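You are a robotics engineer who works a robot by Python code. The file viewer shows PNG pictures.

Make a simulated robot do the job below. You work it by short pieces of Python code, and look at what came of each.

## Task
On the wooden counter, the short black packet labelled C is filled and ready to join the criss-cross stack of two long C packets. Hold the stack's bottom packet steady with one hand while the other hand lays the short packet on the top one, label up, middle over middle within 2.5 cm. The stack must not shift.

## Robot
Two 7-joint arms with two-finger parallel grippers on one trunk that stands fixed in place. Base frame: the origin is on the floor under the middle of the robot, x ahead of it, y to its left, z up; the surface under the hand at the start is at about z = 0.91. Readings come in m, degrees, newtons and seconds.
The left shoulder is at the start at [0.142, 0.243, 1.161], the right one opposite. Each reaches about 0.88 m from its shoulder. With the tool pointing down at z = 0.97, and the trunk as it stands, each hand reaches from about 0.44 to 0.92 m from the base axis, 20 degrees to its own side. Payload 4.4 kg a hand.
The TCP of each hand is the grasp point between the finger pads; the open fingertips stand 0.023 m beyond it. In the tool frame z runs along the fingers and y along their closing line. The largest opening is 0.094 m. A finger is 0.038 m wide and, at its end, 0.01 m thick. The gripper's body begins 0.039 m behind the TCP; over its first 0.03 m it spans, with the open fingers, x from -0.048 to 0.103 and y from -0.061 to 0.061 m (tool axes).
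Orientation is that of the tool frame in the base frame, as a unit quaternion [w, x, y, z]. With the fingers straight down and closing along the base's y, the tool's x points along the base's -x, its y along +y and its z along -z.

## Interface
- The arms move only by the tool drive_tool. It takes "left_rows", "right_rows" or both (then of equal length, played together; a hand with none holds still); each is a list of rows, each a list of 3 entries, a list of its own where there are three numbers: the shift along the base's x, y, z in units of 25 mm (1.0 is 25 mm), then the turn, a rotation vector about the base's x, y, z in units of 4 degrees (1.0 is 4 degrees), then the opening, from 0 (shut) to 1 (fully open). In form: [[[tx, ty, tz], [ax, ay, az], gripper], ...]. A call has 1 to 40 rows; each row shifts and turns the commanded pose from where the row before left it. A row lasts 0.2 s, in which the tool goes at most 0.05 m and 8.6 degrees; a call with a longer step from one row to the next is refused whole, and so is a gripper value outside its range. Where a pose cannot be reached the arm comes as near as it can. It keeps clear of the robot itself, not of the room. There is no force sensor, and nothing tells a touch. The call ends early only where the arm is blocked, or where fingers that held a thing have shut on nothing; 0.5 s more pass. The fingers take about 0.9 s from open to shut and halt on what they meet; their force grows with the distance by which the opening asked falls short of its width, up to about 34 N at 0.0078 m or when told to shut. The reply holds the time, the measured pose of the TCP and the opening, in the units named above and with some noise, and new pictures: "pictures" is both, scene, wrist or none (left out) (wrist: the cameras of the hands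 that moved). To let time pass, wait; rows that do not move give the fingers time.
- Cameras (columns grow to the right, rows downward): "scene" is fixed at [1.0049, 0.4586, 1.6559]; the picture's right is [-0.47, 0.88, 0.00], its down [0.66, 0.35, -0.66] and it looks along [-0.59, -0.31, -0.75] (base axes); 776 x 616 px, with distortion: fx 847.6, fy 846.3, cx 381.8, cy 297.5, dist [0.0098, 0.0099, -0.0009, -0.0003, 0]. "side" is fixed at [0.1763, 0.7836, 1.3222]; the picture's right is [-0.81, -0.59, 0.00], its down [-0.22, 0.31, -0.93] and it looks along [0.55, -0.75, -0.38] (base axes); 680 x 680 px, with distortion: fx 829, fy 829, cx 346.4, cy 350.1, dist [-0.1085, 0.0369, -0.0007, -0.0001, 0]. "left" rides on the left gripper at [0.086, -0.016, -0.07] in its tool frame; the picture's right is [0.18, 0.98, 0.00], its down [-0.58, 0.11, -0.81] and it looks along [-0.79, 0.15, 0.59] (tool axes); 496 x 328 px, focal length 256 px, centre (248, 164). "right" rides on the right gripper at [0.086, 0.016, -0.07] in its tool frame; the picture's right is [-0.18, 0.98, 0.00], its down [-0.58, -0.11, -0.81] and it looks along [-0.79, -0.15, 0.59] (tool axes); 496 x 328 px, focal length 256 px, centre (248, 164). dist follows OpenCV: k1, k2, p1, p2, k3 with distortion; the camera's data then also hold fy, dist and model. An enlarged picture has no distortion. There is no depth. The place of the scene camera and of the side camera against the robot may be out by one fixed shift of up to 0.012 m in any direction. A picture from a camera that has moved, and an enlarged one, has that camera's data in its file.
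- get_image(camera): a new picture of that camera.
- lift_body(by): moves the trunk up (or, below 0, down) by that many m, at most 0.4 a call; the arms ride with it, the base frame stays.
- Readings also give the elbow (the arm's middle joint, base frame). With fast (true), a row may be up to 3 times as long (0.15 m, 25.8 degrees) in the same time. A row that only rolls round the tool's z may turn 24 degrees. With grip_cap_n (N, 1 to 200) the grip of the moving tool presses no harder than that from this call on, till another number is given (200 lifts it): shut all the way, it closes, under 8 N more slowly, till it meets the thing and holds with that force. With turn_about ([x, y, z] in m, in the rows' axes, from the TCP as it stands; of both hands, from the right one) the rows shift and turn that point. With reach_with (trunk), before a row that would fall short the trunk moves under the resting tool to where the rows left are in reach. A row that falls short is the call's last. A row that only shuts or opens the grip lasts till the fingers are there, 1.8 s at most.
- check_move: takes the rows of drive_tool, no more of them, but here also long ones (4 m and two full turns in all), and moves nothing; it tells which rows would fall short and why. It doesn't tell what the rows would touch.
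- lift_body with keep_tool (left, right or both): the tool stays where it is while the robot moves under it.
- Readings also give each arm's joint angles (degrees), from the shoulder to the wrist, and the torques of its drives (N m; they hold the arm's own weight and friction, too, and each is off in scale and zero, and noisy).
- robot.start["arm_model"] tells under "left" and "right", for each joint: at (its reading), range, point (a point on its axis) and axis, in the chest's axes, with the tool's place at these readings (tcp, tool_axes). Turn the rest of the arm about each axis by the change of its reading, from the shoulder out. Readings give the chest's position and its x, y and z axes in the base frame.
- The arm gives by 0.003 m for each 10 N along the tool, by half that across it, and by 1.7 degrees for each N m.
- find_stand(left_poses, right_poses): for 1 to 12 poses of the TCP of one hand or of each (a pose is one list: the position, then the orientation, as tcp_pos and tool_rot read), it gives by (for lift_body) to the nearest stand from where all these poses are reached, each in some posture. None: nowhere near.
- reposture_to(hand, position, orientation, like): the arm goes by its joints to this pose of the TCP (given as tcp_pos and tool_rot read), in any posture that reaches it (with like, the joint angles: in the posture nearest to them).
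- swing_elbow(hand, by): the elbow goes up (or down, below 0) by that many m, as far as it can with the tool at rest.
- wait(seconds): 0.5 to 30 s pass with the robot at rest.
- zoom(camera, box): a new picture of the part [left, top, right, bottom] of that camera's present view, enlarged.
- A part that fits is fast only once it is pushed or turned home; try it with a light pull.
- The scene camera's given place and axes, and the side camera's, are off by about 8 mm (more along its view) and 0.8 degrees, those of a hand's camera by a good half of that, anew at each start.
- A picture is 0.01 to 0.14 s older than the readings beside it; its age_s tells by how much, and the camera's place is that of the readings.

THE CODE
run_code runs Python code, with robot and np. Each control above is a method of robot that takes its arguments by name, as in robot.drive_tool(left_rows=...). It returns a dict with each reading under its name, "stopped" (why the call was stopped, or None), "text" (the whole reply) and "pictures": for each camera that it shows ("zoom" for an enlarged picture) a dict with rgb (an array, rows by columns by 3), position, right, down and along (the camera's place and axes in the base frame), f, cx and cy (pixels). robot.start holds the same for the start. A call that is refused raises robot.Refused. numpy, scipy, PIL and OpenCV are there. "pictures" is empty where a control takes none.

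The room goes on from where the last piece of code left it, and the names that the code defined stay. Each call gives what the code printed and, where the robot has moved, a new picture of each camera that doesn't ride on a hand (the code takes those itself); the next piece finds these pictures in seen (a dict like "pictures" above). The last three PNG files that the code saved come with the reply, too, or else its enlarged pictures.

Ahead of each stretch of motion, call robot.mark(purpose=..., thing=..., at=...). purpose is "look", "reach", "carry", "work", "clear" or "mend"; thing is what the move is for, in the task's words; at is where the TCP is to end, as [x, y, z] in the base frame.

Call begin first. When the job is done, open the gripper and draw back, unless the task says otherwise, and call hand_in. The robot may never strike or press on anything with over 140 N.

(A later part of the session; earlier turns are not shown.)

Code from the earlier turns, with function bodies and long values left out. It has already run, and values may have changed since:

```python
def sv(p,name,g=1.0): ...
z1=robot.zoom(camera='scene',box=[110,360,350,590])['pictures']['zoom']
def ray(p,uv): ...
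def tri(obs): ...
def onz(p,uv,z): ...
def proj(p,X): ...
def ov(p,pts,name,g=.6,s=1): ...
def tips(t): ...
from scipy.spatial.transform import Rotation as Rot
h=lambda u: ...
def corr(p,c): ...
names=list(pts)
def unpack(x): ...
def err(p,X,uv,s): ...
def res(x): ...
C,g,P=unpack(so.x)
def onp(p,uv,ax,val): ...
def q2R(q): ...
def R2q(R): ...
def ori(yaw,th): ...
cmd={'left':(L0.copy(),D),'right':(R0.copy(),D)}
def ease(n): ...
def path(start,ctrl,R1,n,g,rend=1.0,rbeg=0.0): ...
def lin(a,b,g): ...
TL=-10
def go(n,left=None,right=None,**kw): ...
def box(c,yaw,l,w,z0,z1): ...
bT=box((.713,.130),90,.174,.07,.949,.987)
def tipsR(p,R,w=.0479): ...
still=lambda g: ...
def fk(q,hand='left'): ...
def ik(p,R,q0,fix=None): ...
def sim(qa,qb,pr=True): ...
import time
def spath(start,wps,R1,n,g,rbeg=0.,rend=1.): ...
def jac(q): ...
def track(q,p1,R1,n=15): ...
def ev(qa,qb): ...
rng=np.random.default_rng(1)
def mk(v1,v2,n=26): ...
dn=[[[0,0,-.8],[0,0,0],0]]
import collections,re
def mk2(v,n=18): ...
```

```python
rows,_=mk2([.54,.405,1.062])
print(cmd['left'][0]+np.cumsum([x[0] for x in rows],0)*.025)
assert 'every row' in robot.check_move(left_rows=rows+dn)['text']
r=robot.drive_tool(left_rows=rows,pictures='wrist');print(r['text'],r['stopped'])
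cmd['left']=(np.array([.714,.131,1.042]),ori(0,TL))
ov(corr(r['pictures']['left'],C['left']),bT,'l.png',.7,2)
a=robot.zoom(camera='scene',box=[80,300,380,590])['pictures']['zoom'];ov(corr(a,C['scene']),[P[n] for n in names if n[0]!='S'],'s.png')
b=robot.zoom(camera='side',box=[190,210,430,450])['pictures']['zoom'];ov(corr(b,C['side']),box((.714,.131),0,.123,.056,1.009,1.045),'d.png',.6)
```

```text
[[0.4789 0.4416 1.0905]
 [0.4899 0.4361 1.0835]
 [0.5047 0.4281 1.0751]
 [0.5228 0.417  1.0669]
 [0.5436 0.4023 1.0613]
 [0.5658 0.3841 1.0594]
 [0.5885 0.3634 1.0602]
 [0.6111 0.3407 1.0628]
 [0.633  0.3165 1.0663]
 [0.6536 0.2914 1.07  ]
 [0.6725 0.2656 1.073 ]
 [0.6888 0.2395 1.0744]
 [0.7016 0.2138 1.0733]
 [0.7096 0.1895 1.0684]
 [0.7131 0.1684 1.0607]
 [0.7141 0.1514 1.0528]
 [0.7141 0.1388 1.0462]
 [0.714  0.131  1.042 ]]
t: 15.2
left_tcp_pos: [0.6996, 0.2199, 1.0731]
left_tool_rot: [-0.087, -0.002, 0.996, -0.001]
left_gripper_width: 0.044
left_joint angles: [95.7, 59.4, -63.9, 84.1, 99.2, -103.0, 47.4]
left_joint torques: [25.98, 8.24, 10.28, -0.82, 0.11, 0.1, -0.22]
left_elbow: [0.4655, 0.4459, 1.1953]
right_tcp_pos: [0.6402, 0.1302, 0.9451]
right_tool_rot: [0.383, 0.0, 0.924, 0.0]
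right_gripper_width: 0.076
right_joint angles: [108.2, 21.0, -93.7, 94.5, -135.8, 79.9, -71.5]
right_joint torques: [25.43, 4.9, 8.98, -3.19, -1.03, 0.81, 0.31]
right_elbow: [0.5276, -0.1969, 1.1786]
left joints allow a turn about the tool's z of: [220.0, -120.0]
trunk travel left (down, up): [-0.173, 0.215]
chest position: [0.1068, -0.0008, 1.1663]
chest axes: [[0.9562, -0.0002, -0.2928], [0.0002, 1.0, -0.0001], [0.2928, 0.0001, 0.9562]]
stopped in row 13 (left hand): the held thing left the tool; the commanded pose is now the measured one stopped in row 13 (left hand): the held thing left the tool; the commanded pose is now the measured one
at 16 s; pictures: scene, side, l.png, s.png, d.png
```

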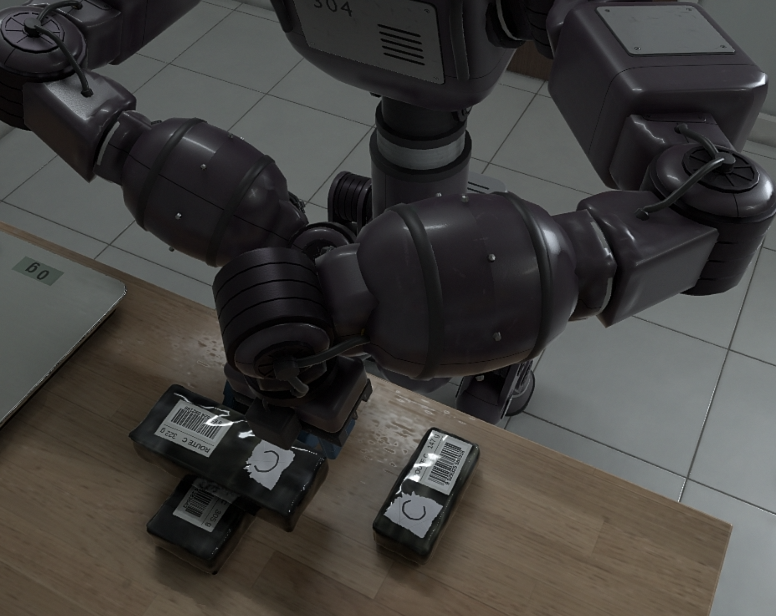

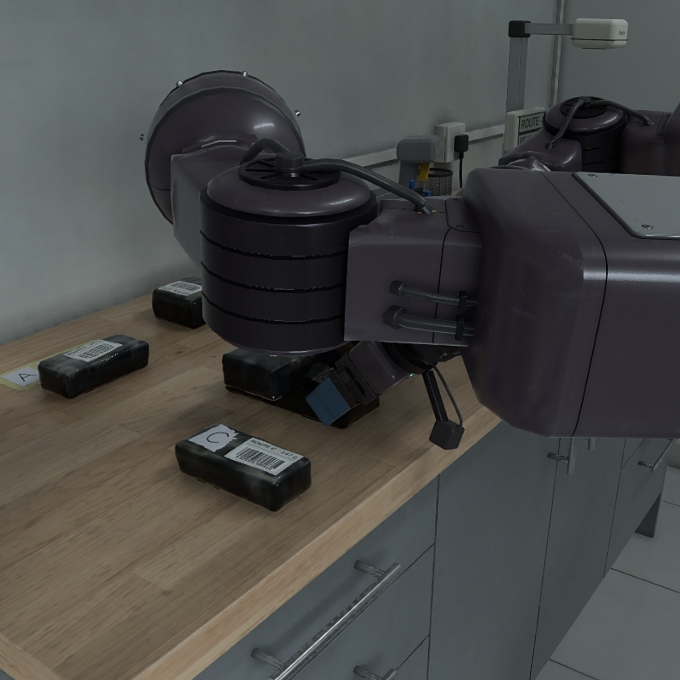

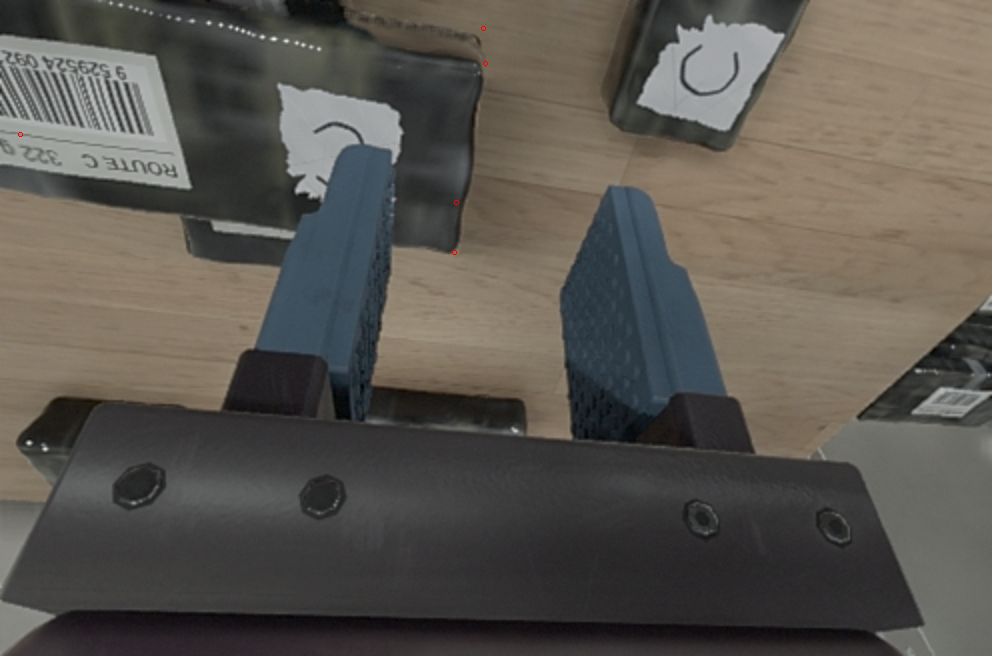

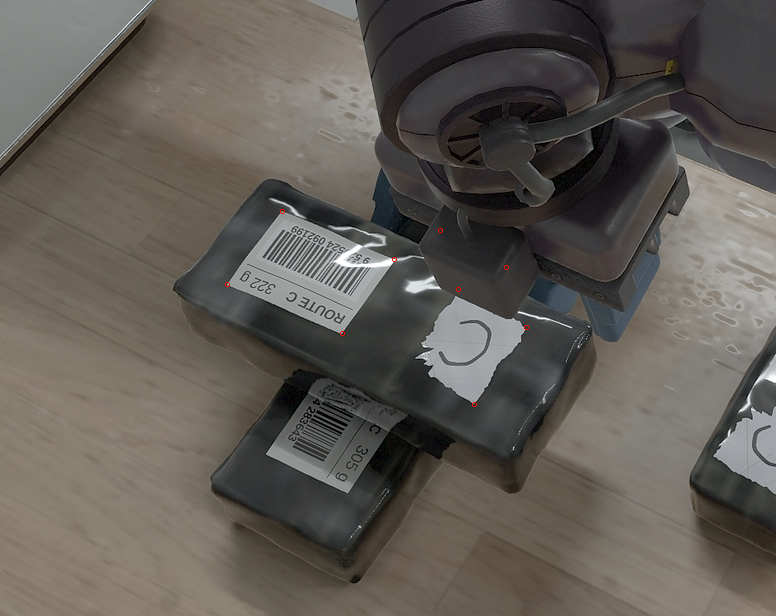

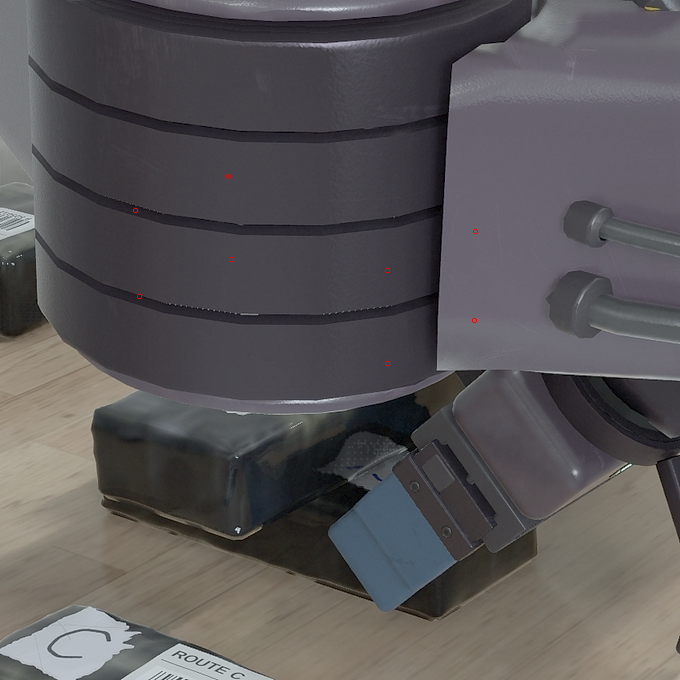

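```python
cmd['left']=(np.array(r['left_tcp_pos']),q2R(r['left_tool_rot']))
y1=robot.zoom(camera='scene',box=[345,415,505,580])['pictures']['zoom'];Y1=corr(y1,C['scene']);sv(y1,'y1.png',.6)
y2=robot.zoom(camera='side',box=[160,390,325,540])['pictures']['zoom'];Y2=corr(y2,C['side']);sv(y2,'y2.png',.6)
ov(robot.get_image(camera='left')['pictures']['left'],[],'l.png',.7,2)
```

```text
at 18 s; pictures: y1.png, y2.png, l.png
```

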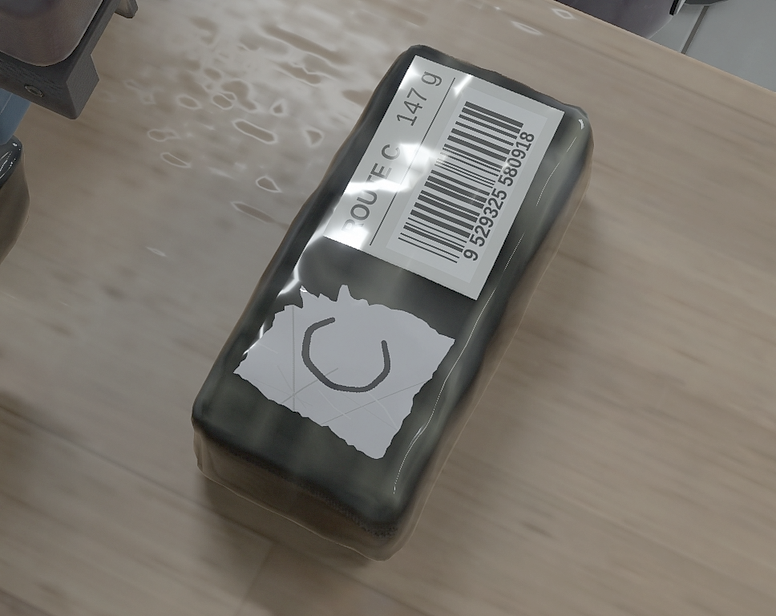

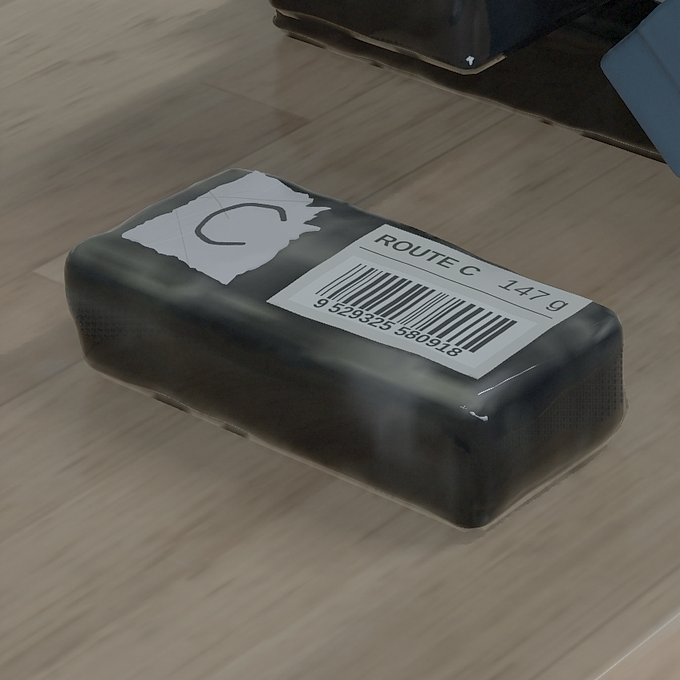

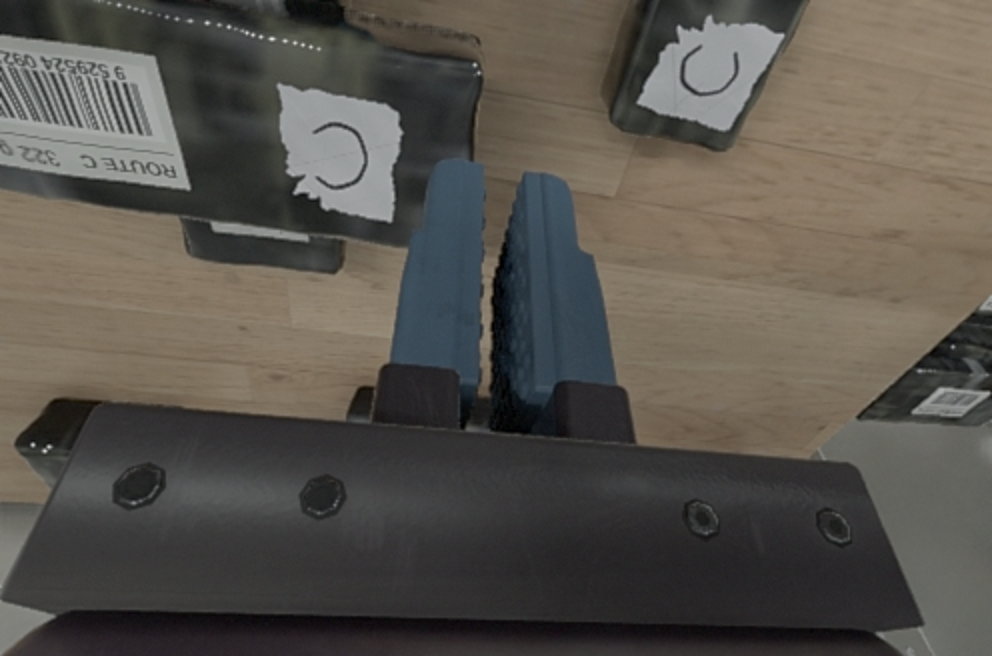

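```python
new={'S1':tri([(Y1,(324,237)),(Y2,(388,223))]),'S2':tri([(Y1,(416,55)),(Y2,(593,302))]),'S3':tri([(Y1,(564,112)),(Y2,(478,379))]),'S4':tri([(Y1,(476,300)),(Y2,(266,302))]),'S5':tri([(Y1,(455,339)),(Y2,(226,285))]),'S6':tri([(Y1,(381,460)),(Y2,(120,236))]),'S7':tri([(Y1,(233,373)),(Y2,(259,170))])}
print(new)
A_=np.array([P[k] for k in new]);B_=np.array([new[k][0] for k in new])
Rr,_=Rot.align_vectors(B_-B_.mean(0),A_-A_.mean(0));cn=Rr.apply(np.array([.616,.4166,.943])-A_.mean(0))+B_.mean(0)
yw=56+np.degrees(Rr.as_rotvec()[2]);print(cn,yw,np.degrees(Rr.as_rotvec()))
cs=np.array([onz(Y1,u,.944) for u in[(410,40),(594,110),(395,540),(188,420)]]);print(cs,cs.mean(0))
G=np.array([cn[0],cn[1],.9415]);RG=ori(yw,TL)
rows1=path(cmd['left'],[[G[0],G[1],1.075],[G[0],G[1],1.06],[G[0],G[1],.99]],RG,8,1,.6)
print(cmd['left'][0]+np.cumsum([x[0] for x in rows1],0)*.025)
rows2=path((np.array([G[0],G[1],.99]),RG),[G],RG,4,1)
rows3=path((G,RG),[[G[0],G[1],1.09],[.71,.29,1.08],[.714,.131,1.095],[.714,.131,1.04]],ori(0,TL),15,0,.7,.1)
print(G+np.cumsum([x[0] for x in rows3],0)*.025)
print(robot.check_move(left_rows=rows1+rows2+rows3+dn)['text'])
```

```text
{'S1': (array([0.6481, 0.2832, 0.948 ]), [0.0006, 0.0006]), 'S2': (array([0.5882, 0.2809, 0.9462]), [0.0001, 0.0001]), 'S3': (array([0.5869, 0.3226, 0.947 ]), [0.0, 0.0]), 'S4': (array([0.6467, 0.325 , 0.9472]), [0.0001, 0.0001]), 'S5': (array([0.6589, 0.325 , 0.9475]), [0.0001, 0.0001]), 'S6': (array([0.6956, 0.3224, 0.9471]), [0.0001, 0.0001]), 'S7': (array([0.6917, 0.2803, 0.9476]), [0.0004, 0.0004])}
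[0.6431 0.3028 0.9427] 0.5018988815992458 [ -0.0833   0.177  -55.4981]
[[0.5833 0.2768 0.944 ]
 [0.5809 0.3287 0.944 ]
 [0.7109 0.3336 0.944 ]
 [0.7063 0.2758 0.944 ]] [0.6454 0.3037 0.944 ]
[[0.6938 0.2284 1.0732]
 [0.6832 0.244  1.0731]
 [0.6694 0.2642 1.0714]
 [0.6546 0.2859 1.0642]
 [0.6452 0.2996 1.0434]
 [0.6433 0.3024 1.0191]
 [0.6431 0.3027 1.0003]
 [0.6431 0.3028 0.99  ]]
[[0.6431 0.3027 0.9495]
 [0.6436 0.3026 0.9626]
 [0.645  0.3021 0.9802]
 [0.6482 0.3007 1.0012]
 [0.6541 0.297  1.0243]
 [0.6638 0.2883 1.0468]
 [0.6764 0.2717 1.0643]
 [0.6884 0.2488 1.074 ]
 [0.6979 0.2234 1.0777]
 [0.7047 0.1982 1.0774]
 [0.7093 0.1748 1.074 ]
 [0.7121 0.1547 1.0677]
 [0.7135 0.1398 1.0585]
 [0.714  0.1323 1.0478]
 [0.714  0.131  1.04  ]]
every row is in reach
at 18 s; pictures: scene, side
```

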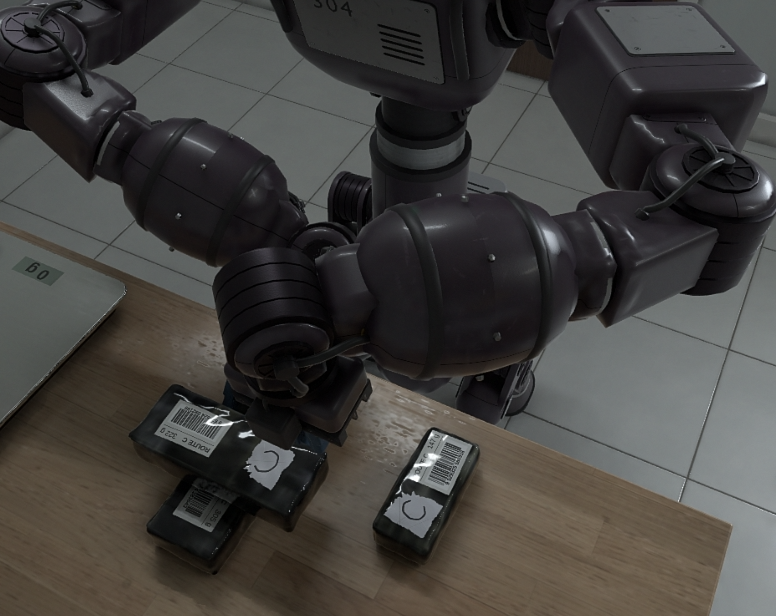

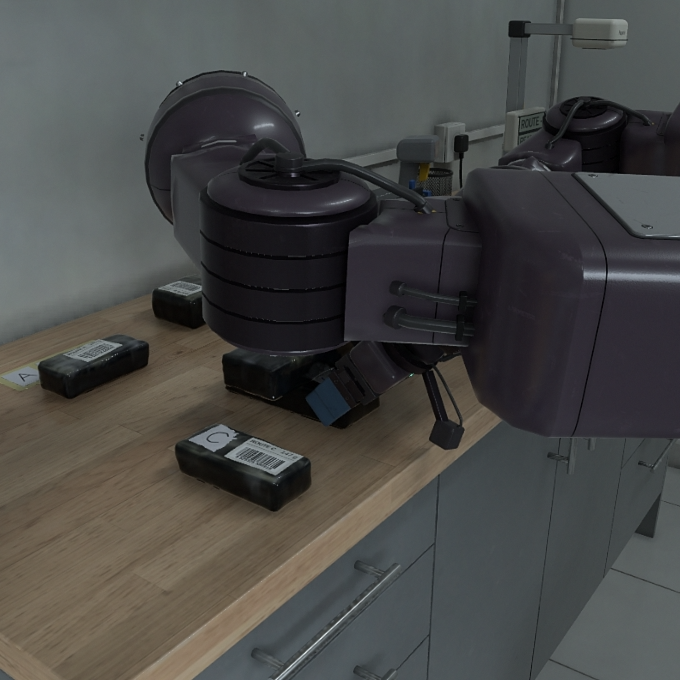

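```python
G=np.array([.6442,.3032,.9415]);RG=ori(.8,TL)
rows=path(cmd['left'],[[G[0],G[1],1.075],[G[0],G[1],1.07],[G[0],G[1],1.04],G],RG,12,1,.6)
print(cmd['left'][0]+np.cumsum([x[0] for x in rows],0)*.025)
assert 'every row' in robot.check_move(left_rows=rows+rows3+dn)['text']
robot.mark(purpose='mend',thing='short black packet labelled C, fallen on the counter',at=G.tolist())
r=robot.drive_tool(left_rows=rows+still(0),grip_cap_n=26,pictures='wrist');print(r['text'])
cmd['left']=(G,RG);rG=r
ov(corr(r['pictures']['left'],C['left']),[new[k][0] for k in new],'l.png',.7,2)
```

```text
[[0.6954 0.2263 1.0732]
 [0.6881 0.2373 1.0734]
 [0.6783 0.252  1.0733]
 [0.6666 0.2695 1.0723]
 [0.6541 0.2883 1.0672]
 [0.6462 0.3002 1.0485]
 [0.6446 0.3026 1.0244]
 [0.6443 0.3031 1.0011]
 [0.6442 0.3032 0.98  ]
 [0.6442 0.3032 0.9624]
 [0.6442 0.3032 0.9491]
 [0.6442 0.3032 0.9415]]
t: 22.0
left_tcp_pos: [0.6424, 0.3041, 0.9412]
left_tool_rot: [-0.085, -0.005, 0.996, 0.0]
left_gripper_width: 0.0618
left_joint angles: [79.9, 70.5, -65.9, 96.5, 93.4, -89.3, 44.1]
left_joint torques: [21.8, 11.51, 10.12, -0.13, 0.14, 0.05, -0.23]
left_elbow: [0.4058, 0.5167, 1.1488]
right_tcp_pos: [0.6402, 0.1302, 0.9451]
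right_tool_rot: [0.383, 0.0, 0.924, 0.0]
right_gripper_width: 0.076
right_joint angles: [108.4, 21.1, -93.7, 94.6, -135.7, 80.0, -71.5]
right_joint torques: [25.96, 4.84, 9.35, -2.69, -1.02, 0.73, 0.28]
right_elbow: [0.524, -0.1974, 1.1791]
left joints allow a turn about the tool's z of: [210.0, -120.0]
trunk travel left (down, up): [-0.173, 0.215]
chest position: [0.1075, -0.0009, 1.1656]
chest axes: [[0.9555, 0.0, -0.295], [0.0, 1.0, 0.0], [0.295, 0.0, 0.9555]]
at 22 s; pictures: scene, side, l.png
```

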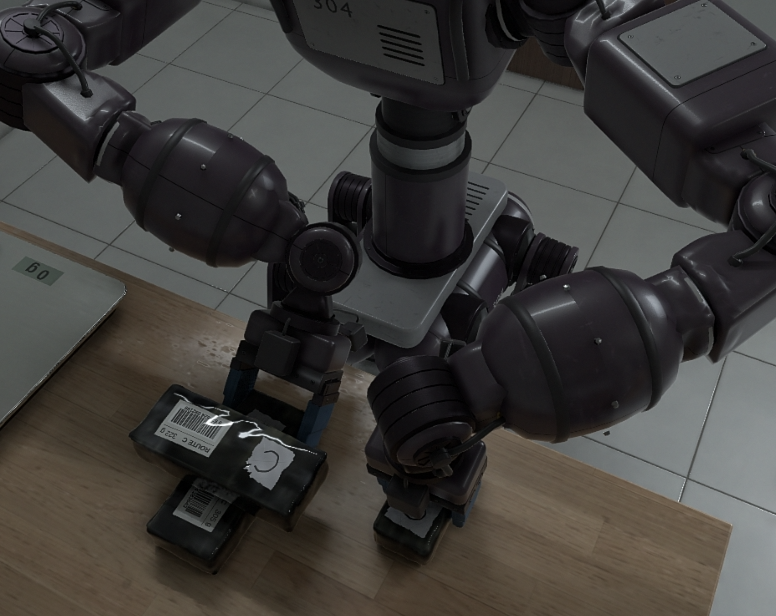

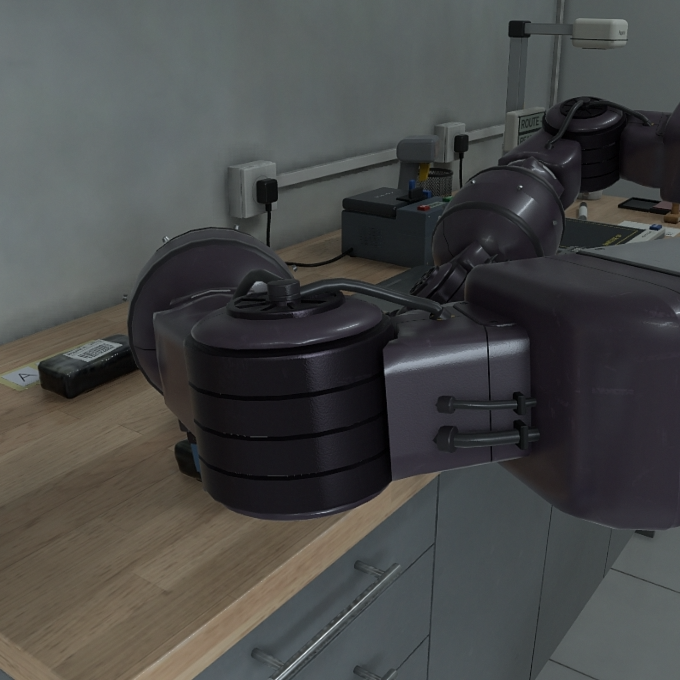

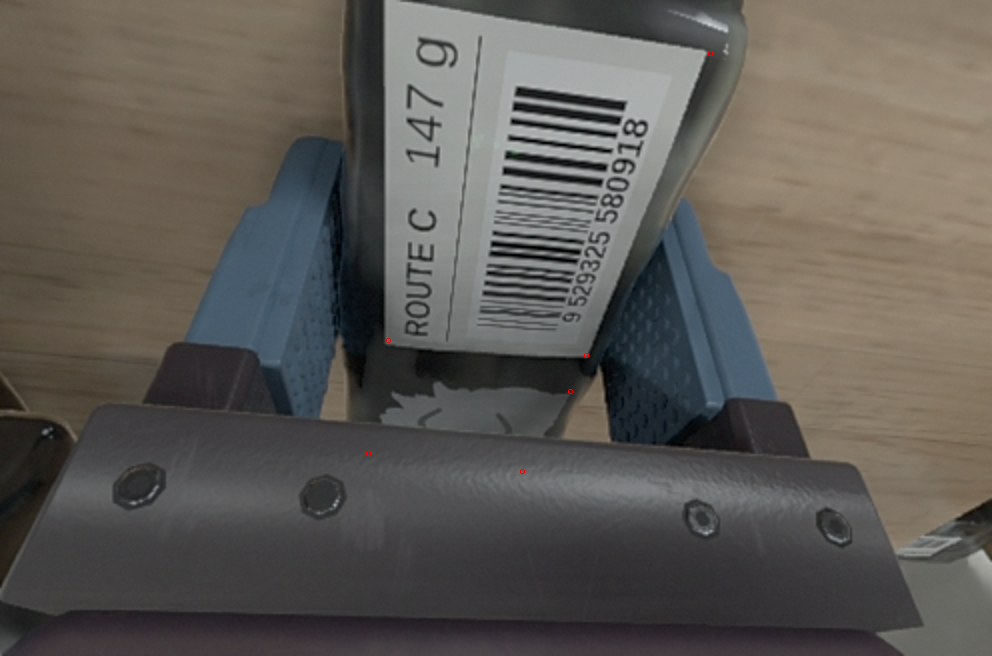

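```python
robot.mark(purpose='carry',thing='short black packet labelled C, onto the top packet of the stack',at=[.714,.131,1.021])
r=go(15,left=dict(c=[[G[0],G[1],1.08],[.71,.29,1.07],[.714,.131,1.08],[.714,.131,1.038]],R=ori(0,TL),g=0,rbeg=.1,rend=.7),pictures='wrist')
ov(corr(r['pictures']['left'],C['left']),[P[n] for n in names if n[0]!='S'],'l.png',.7,2)
a=robot.zoom(camera='scene',box=[80,300,380,590])['pictures']['zoom'];ov(corr(a,C['scene']),[P[n] for n in names if n[0]!='S'],'s.png')
pr4=robot.get_image(camera='right')['pictures']['right'];ov(pr4,[],'r.png',.5,2)
```

```text
t: 25.5
left_tcp_pos: [0.7136, 0.1305, 1.0362]
left_tool_rot: [-0.087, -0.001, 0.996, 0.0]
left_gripper_width: 0.0618
left_joint angles: [96.7, 47.5, -65.7, 78.2, 96.0, -100.5, 52.3]
left_joint torques: [28.33, 8.74, 10.57, -0.21, 0.21, 0.14, -0.24]
left_elbow: [0.5001, 0.3785, 1.1727]
right_tcp_pos: [0.6403, 0.1302, 0.9451]
right_tool_rot: [0.383, 0.0, 0.924, 0.0]
right_gripper_width: 0.076
right_joint angles: [108.2, 21.0, -93.7, 94.5, -135.7, 79.9, -71.5]
right_joint torques: [25.38, 4.06, 8.86, -3.44, -1.13, 0.83, 0.12]
right_elbow: [0.5277, -0.1948, 1.1772]
left joints allow a turn about the tool's z of: [220.0, -120.0]
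trunk travel left (down, up): [-0.173, 0.215]
chest position: [0.107, -0.0009, 1.1663]
chest axes: [[0.9561, -0.0001, -0.293], [0.0, 1.0, -0.0001], [0.293, 0.0, 0.9561]]
at 25 s; pictures: scene, side, l.png, s.png, r.png
```

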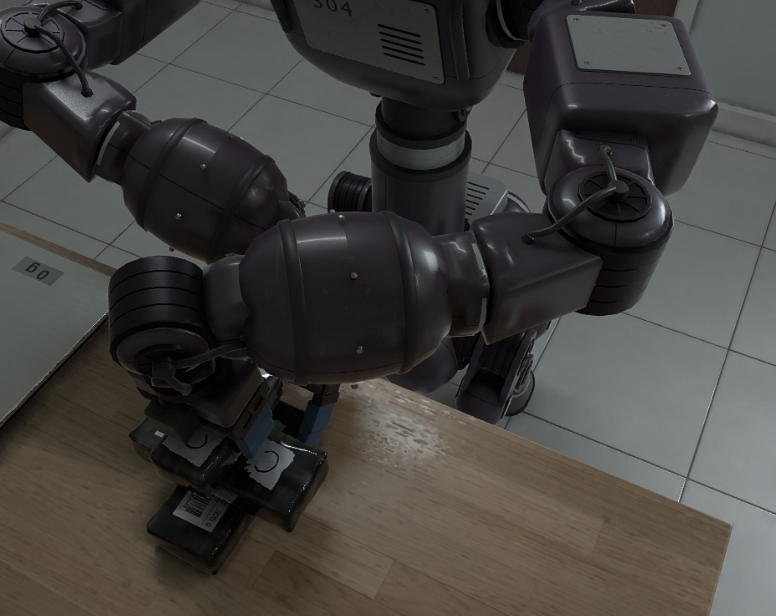

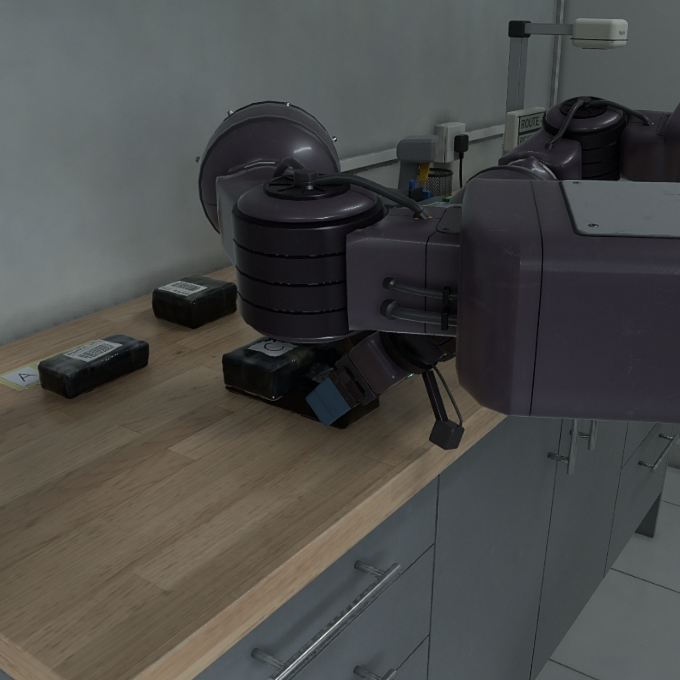

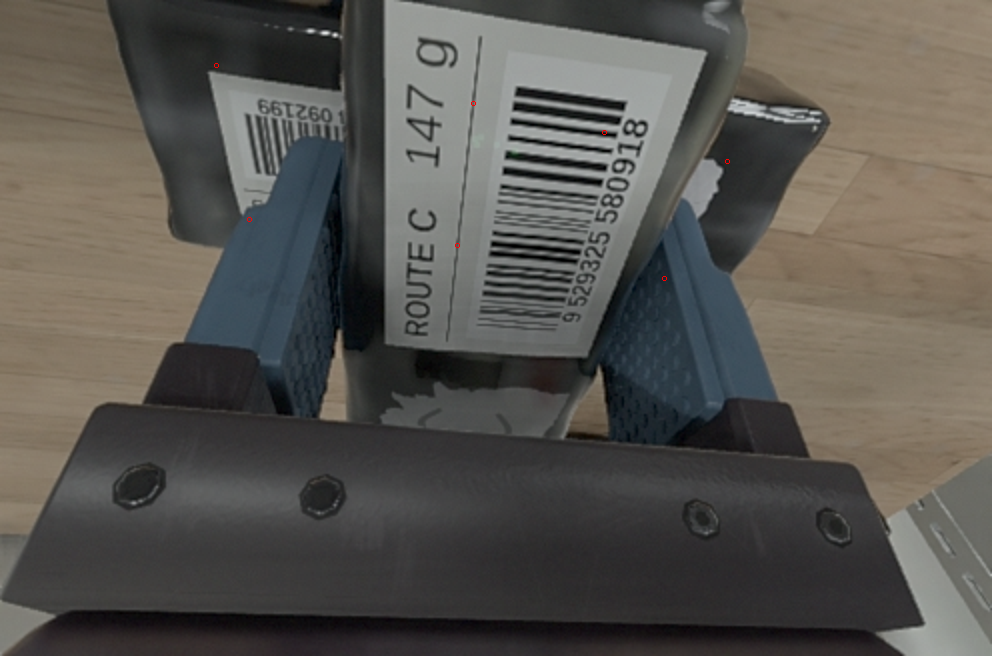

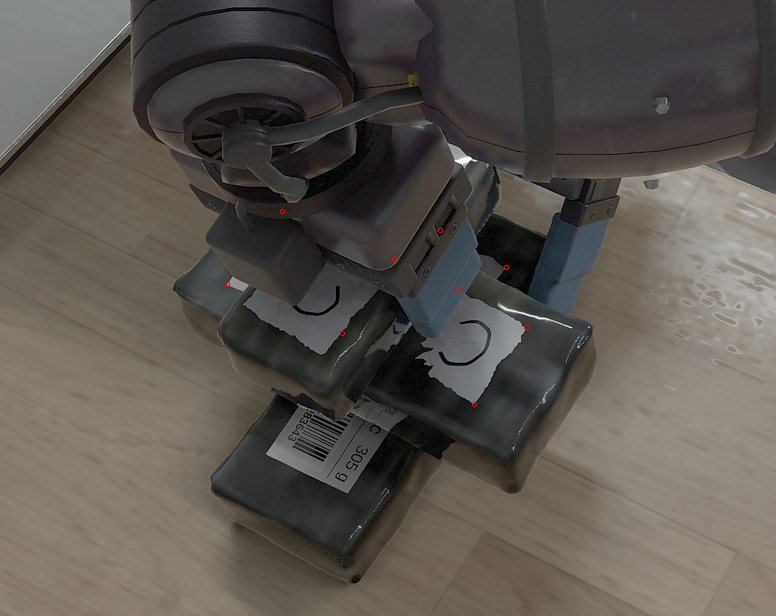

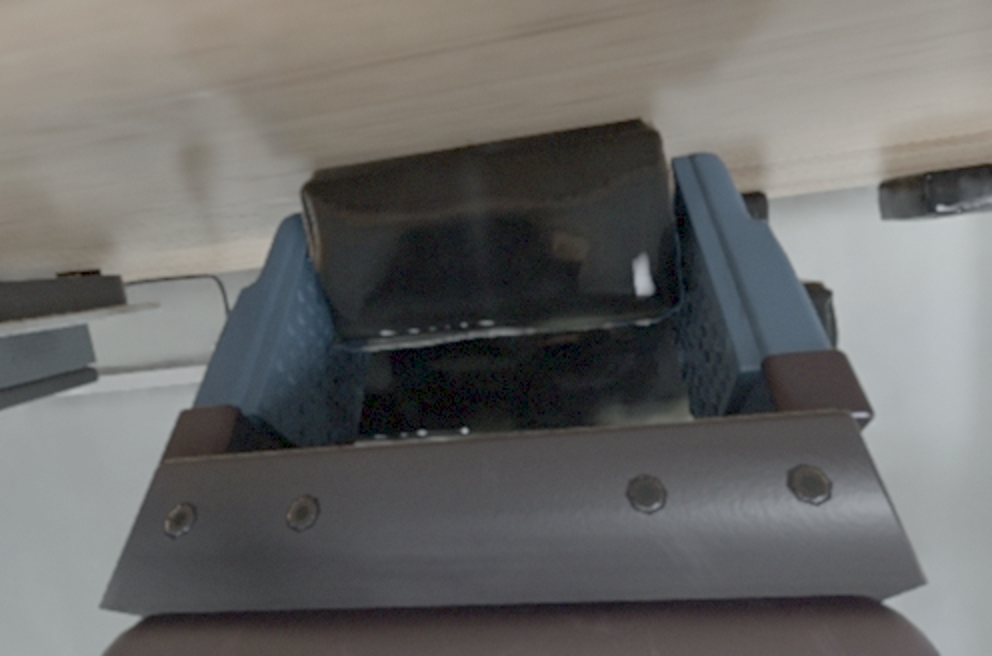

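```python
r=go(4,left=dict(c=[[.7135,.1305,1.022]],g=0),pictures='wrist')
ov(corr(r['pictures']['left'],C['left']),[P[n] for n in names if n[0]!='S'],'l.png',.7,2)
a=robot.zoom(camera='scene',box=[120,380,340,560])['pictures']['zoom'];A=corr(a,C['scene']);ov(A,[P[n] for n in names if n[0]!='S'],'s.png')
```

```text
t: 26.5
left_tcp_pos: [0.7123, 0.1302, 1.021]
left_tool_rot: [-0.087, 0.0, 0.996, 0.0]
left_gripper_width: 0.0618
left_joint angles: [95.4, 47.2, -66.0, 78.4, 95.1, -99.4, 52.2]
left_joint torques: [28.63, 8.4, 10.5, 0.0, 0.21, 0.09, -0.27]
left_elbow: [0.5012, 0.377, 1.164]
right_tcp_pos: [0.6403, 0.1302, 0.9451]
right_tool_rot: [0.383, 0.0, 0.924, 0.0]
right_gripper_width: 0.076
right_joint angles: [108.2, 21.0, -93.7, 94.5, -135.7, 79.9, -71.5]
right_joint torques: [26.58, 5.66, 9.23, -3.08, -1.15, 0.71, 0.37]
right_elbow: [0.5277, -0.1948, 1.1772]
left joints allow a turn about the tool's z of: [220.0, -120.0]
trunk travel left (down, up): [-0.173, 0.215]
chest position: [0.1071, -0.0009, 1.1662]
chest axes: [[0.9561, 0.0, -0.293], [0.0, 1.0, 0.0], [0.293, 0.0, 0.9561]]
at 27 s; pictures: scene, side, l.png, s.png
```

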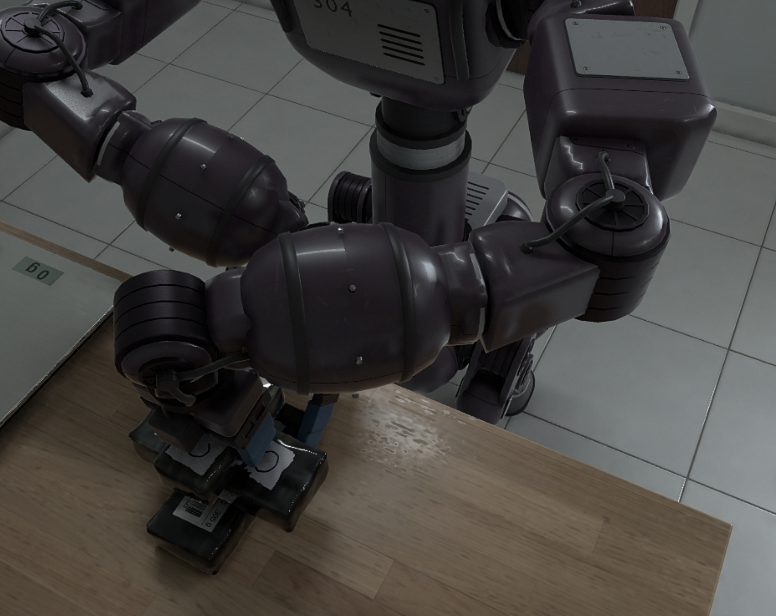

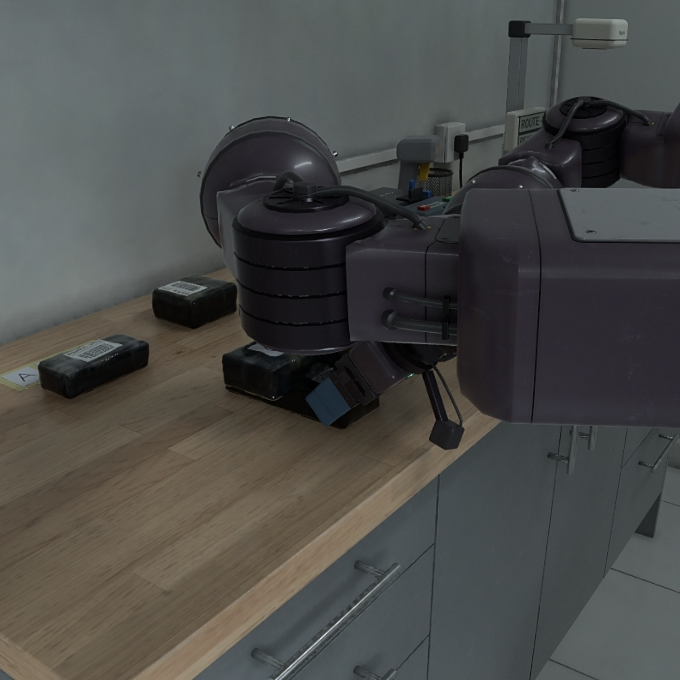

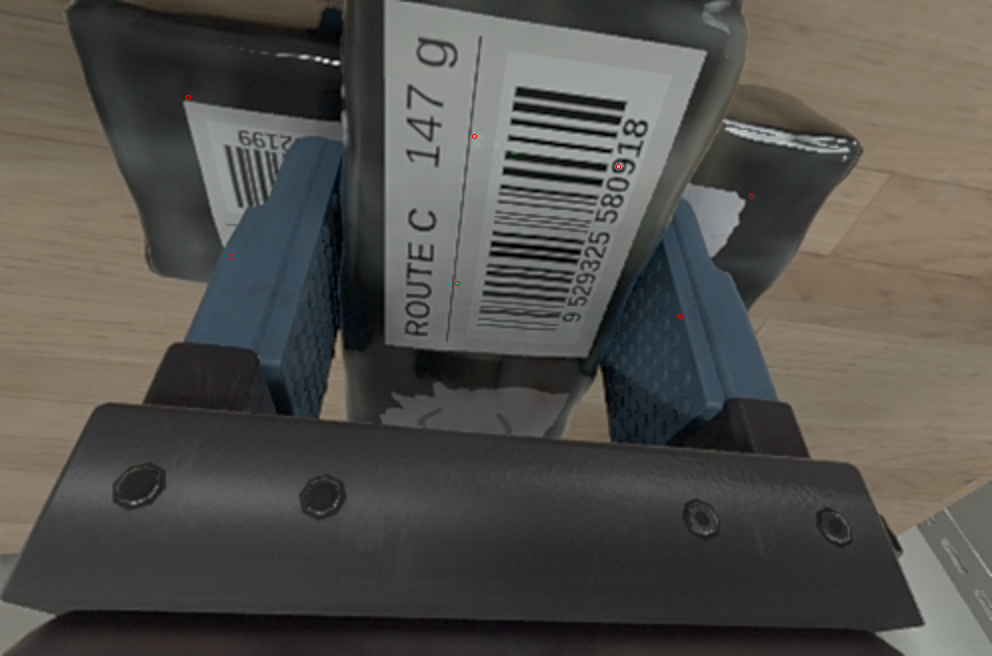

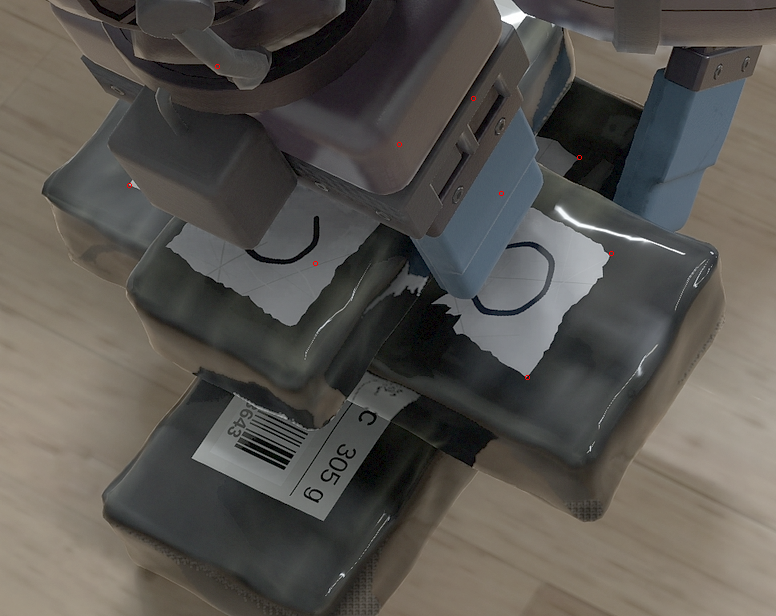

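```python
p0=cmd['left'][0]+[0,0,-.001];pe=np.array([.67,.28,1.125])
rows=[[[0,0,-.04],[0,0,0],0]]+still(1)+path((p0,cmd['left'][1]),[[.7135,.1305,1.11],[.7135,.1305,1.125],pe],ori(0,-3),9,1,1.,.4)
print(cmd['left'][0]+np.cumsum([x[0] for x in rows],0)*.025)
t=robot.check_move(left_rows=rows)['text'];print(t);assert 'every row' in t
robot.mark(purpose='clear',thing='short black packet labelled C',at=pe.tolist())
r=robot.drive_tool(left_rows=rows,pictures='wrist');print(r['text']);cmd['left']=(pe,ori(0,-3))
a=robot.zoom(camera='scene',box=[110,360,350,590])['pictures']['zoom'];A=corr(a,C['scene']);ov(A,[P[n] for n in names if n[0]!='S'],'s.png')
ov(r['pictures']['left'],[],'l.png',.7,2)
```

```text
[[0.7135 0.1305 1.021 ]
 [0.7135 0.1305 1.021 ]
 [0.7135 0.1305 1.0333]
 [0.7134 0.131  1.0555]
 [0.7122 0.135  1.0845]
 [0.7065 0.1546 1.1101]
 [0.6972 0.1866 1.1202]
 [0.6878 0.2187 1.1236]
 [0.6796 0.2468 1.1247]
 [0.6734 0.2682 1.125 ]
 [0.67   0.28   1.125 ]]
every row is in reach
t: 29.8
left_tcp_pos: [0.6709, 0.2801, 1.1251]
left_tool_rot: [-0.028, -0.001, 1.0, 0.002]
left_gripper_width: 0.0935
left_joint angles: [97.8, 71.7, -63.5, 93.7, 100.6, -100.7, 45.7]
left_joint torques: [22.93, 7.56, 9.98, -2.01, 0.14, 0.04, -0.25]
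left_elbow: [0.4139, 0.4991, 1.231]
right_tcp_pos: [0.6403, 0.1302, 0.9451]
right_tool_rot: [0.383, 0.0, 0.924, 0.0]
right_gripper_width: 0.076
right_joint angles: [108.2, 21.0, -93.7, 94.4, -135.8, 79.9, -71.5]
right_joint torques: [26.28, 3.99, 9.33, -2.32, -1.08, 0.75, 0.32]
right_elbow: [0.5277, -0.1948, 1.1772]
left joints allow a turn about the tool's z of: [210.0, -130.0]
trunk travel left (down, up): [-0.173, 0.215]
chest position: [0.1069, -0.001, 1.1663]
chest axes: [[0.9562, 0.0001, -0.2927], [-0.0001, 1.0, 0.0001], [0.2927, -0.0001, 0.9562]]
at 30 s; pictures: scene, side, s.png, l.png
```

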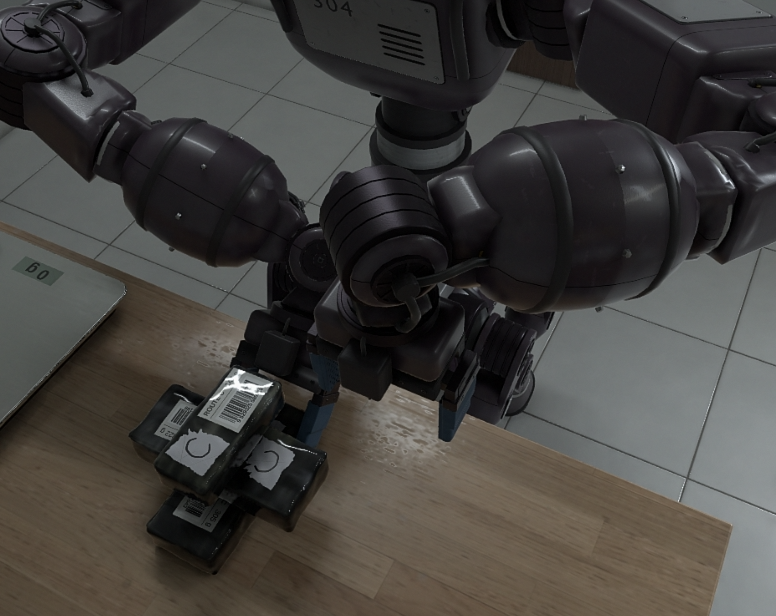

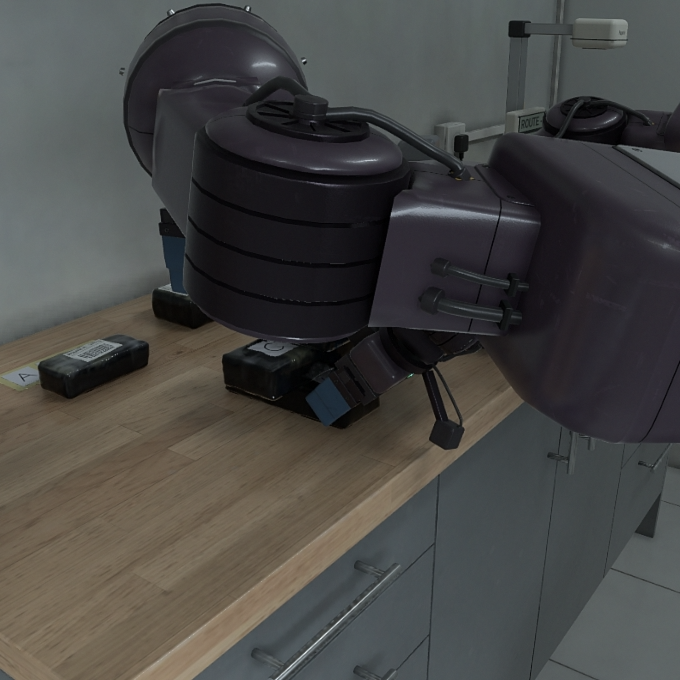

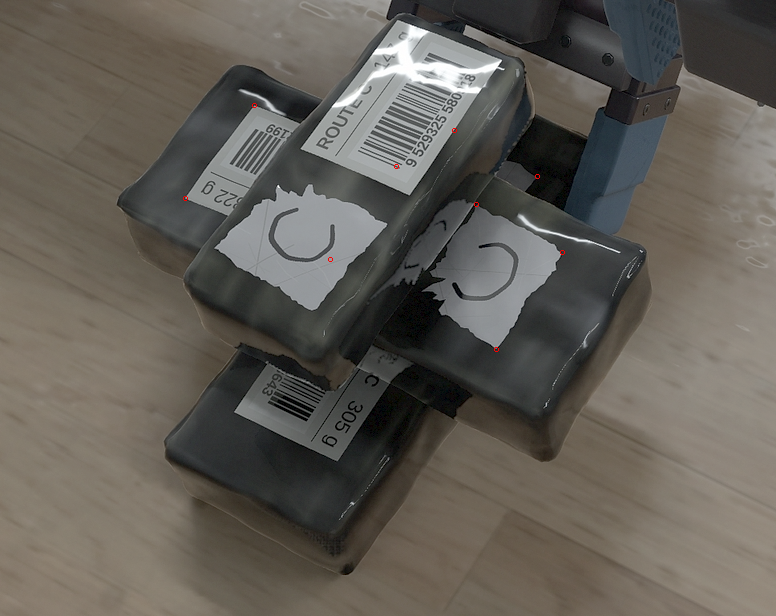

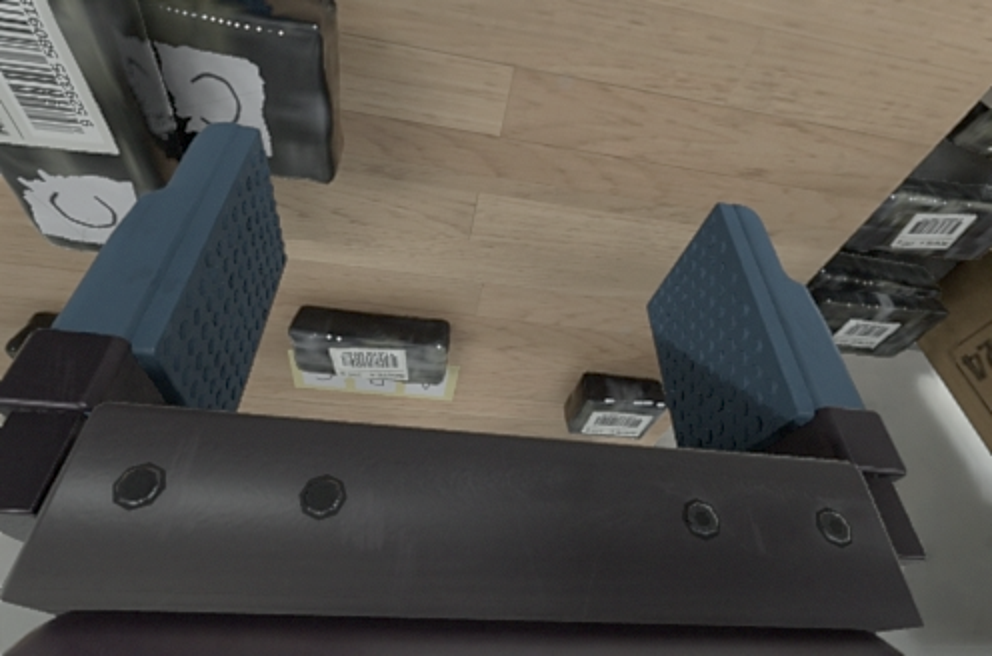

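```python
c4=np.array([onz(A,u,1.024) for u in[(398,10),(528,60),(322,362),(180,283)]]).mean(0);off=np.linalg.norm(c4[:2]-[.713,.130]);print(c4,off);assert off<.012
pe=np.array([.535,.09,1.05])
rows=still(1)+path(cmd['right'],[[.59,.1305,.99],[.565,.1305,1.02],pe],cmd['right'][1],7,1)
t=robot.check_move(right_rows=rows)['text'];print(t);assert 'every row' in t
robot.mark(purpose='clear',thing="the stack's bottom packet",at=pe.tolist())
r=robot.drive_tool(right_rows=rows,pictures='wrist');print(r['text'])
a=robot.zoom(camera='scene',box=[110,360,350,590])['pictures']['zoom'];A=corr(a,C['scene']);ov(A,[P[n] for n in names if n[0]!='S'],'s.png')
ov(r['pictures']['right'],[],'r.png',.7,2)
import cv2
for nm,(x0,y0,x1,y1_) in(('bottom',(230,395,370,470)),('top',(450,230,570,355))):
    g0=cv2.cvtColor(z1['rgb'],cv2.COLOR_RGB2GRAY);g1_=cv2.cvtColor(a['rgb'],cv2.COLOR_RGB2GRAY)
    m=cv2.matchTemplate(g1_[y0-10:y1_+10,x0-10:x1+10],g0[y0:y1_,x0:x1],cv2.TM_CCOEFF_NORMED);print(nm,'shift px (0.37 mm each)',np.array(cv2.minMaxLoc(m)[3])-10,m.max())
```

```text
[0.7148 0.131  1.024 ] 0.002059126028197421
every row is in reach
t: 32.0
left_tcp_pos: [0.6709, 0.2803, 1.1251]
left_tool_rot: [-0.028, -0.001, 1.0, 0.002]
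left_gripper_width: 0.0935
left_joint angles: [97.8, 71.7, -63.5, 93.7, 100.6, -100.8, 45.7]
left_joint torques: [22.95, 7.81, 10.14, -1.72, 0.08, 0.24, -0.2]
left_elbow: [0.4139, 0.4991, 1.231]
right_tcp_pos: [0.5352, 0.0881, 1.0502]
right_tool_rot: [0.383, 0.0, 0.924, 0.001]
right_gripper_width: 0.0941
right_joint angles: [116.1, 29.4, -86.3, 119.1, -126.1, 95.0, -63.2]
right_joint torques: [22.81, 4.45, 8.97, -3.45, -0.84, 0.86, 0.28]
right_elbow: [0.5212, -0.231, 1.2492]
right joints allow a turn about the tool's z of: [250.0, -140.0]
trunk travel left (down, up): [-0.173, 0.215]
chest position: [0.1068, -0.0009, 1.1664]
chest axes: [[0.9562, 0.0, -0.2926], [0.0, 1.0, 0.0], [0.2926, 0.0, 0.9562]]
bottom shift px (0.37 mm each) [-1  0] 0.929385
top shift px (0.37 mm each) [0 0] 0.91228276
at 32 s; pictures: scene, side, s.png, r.png
```

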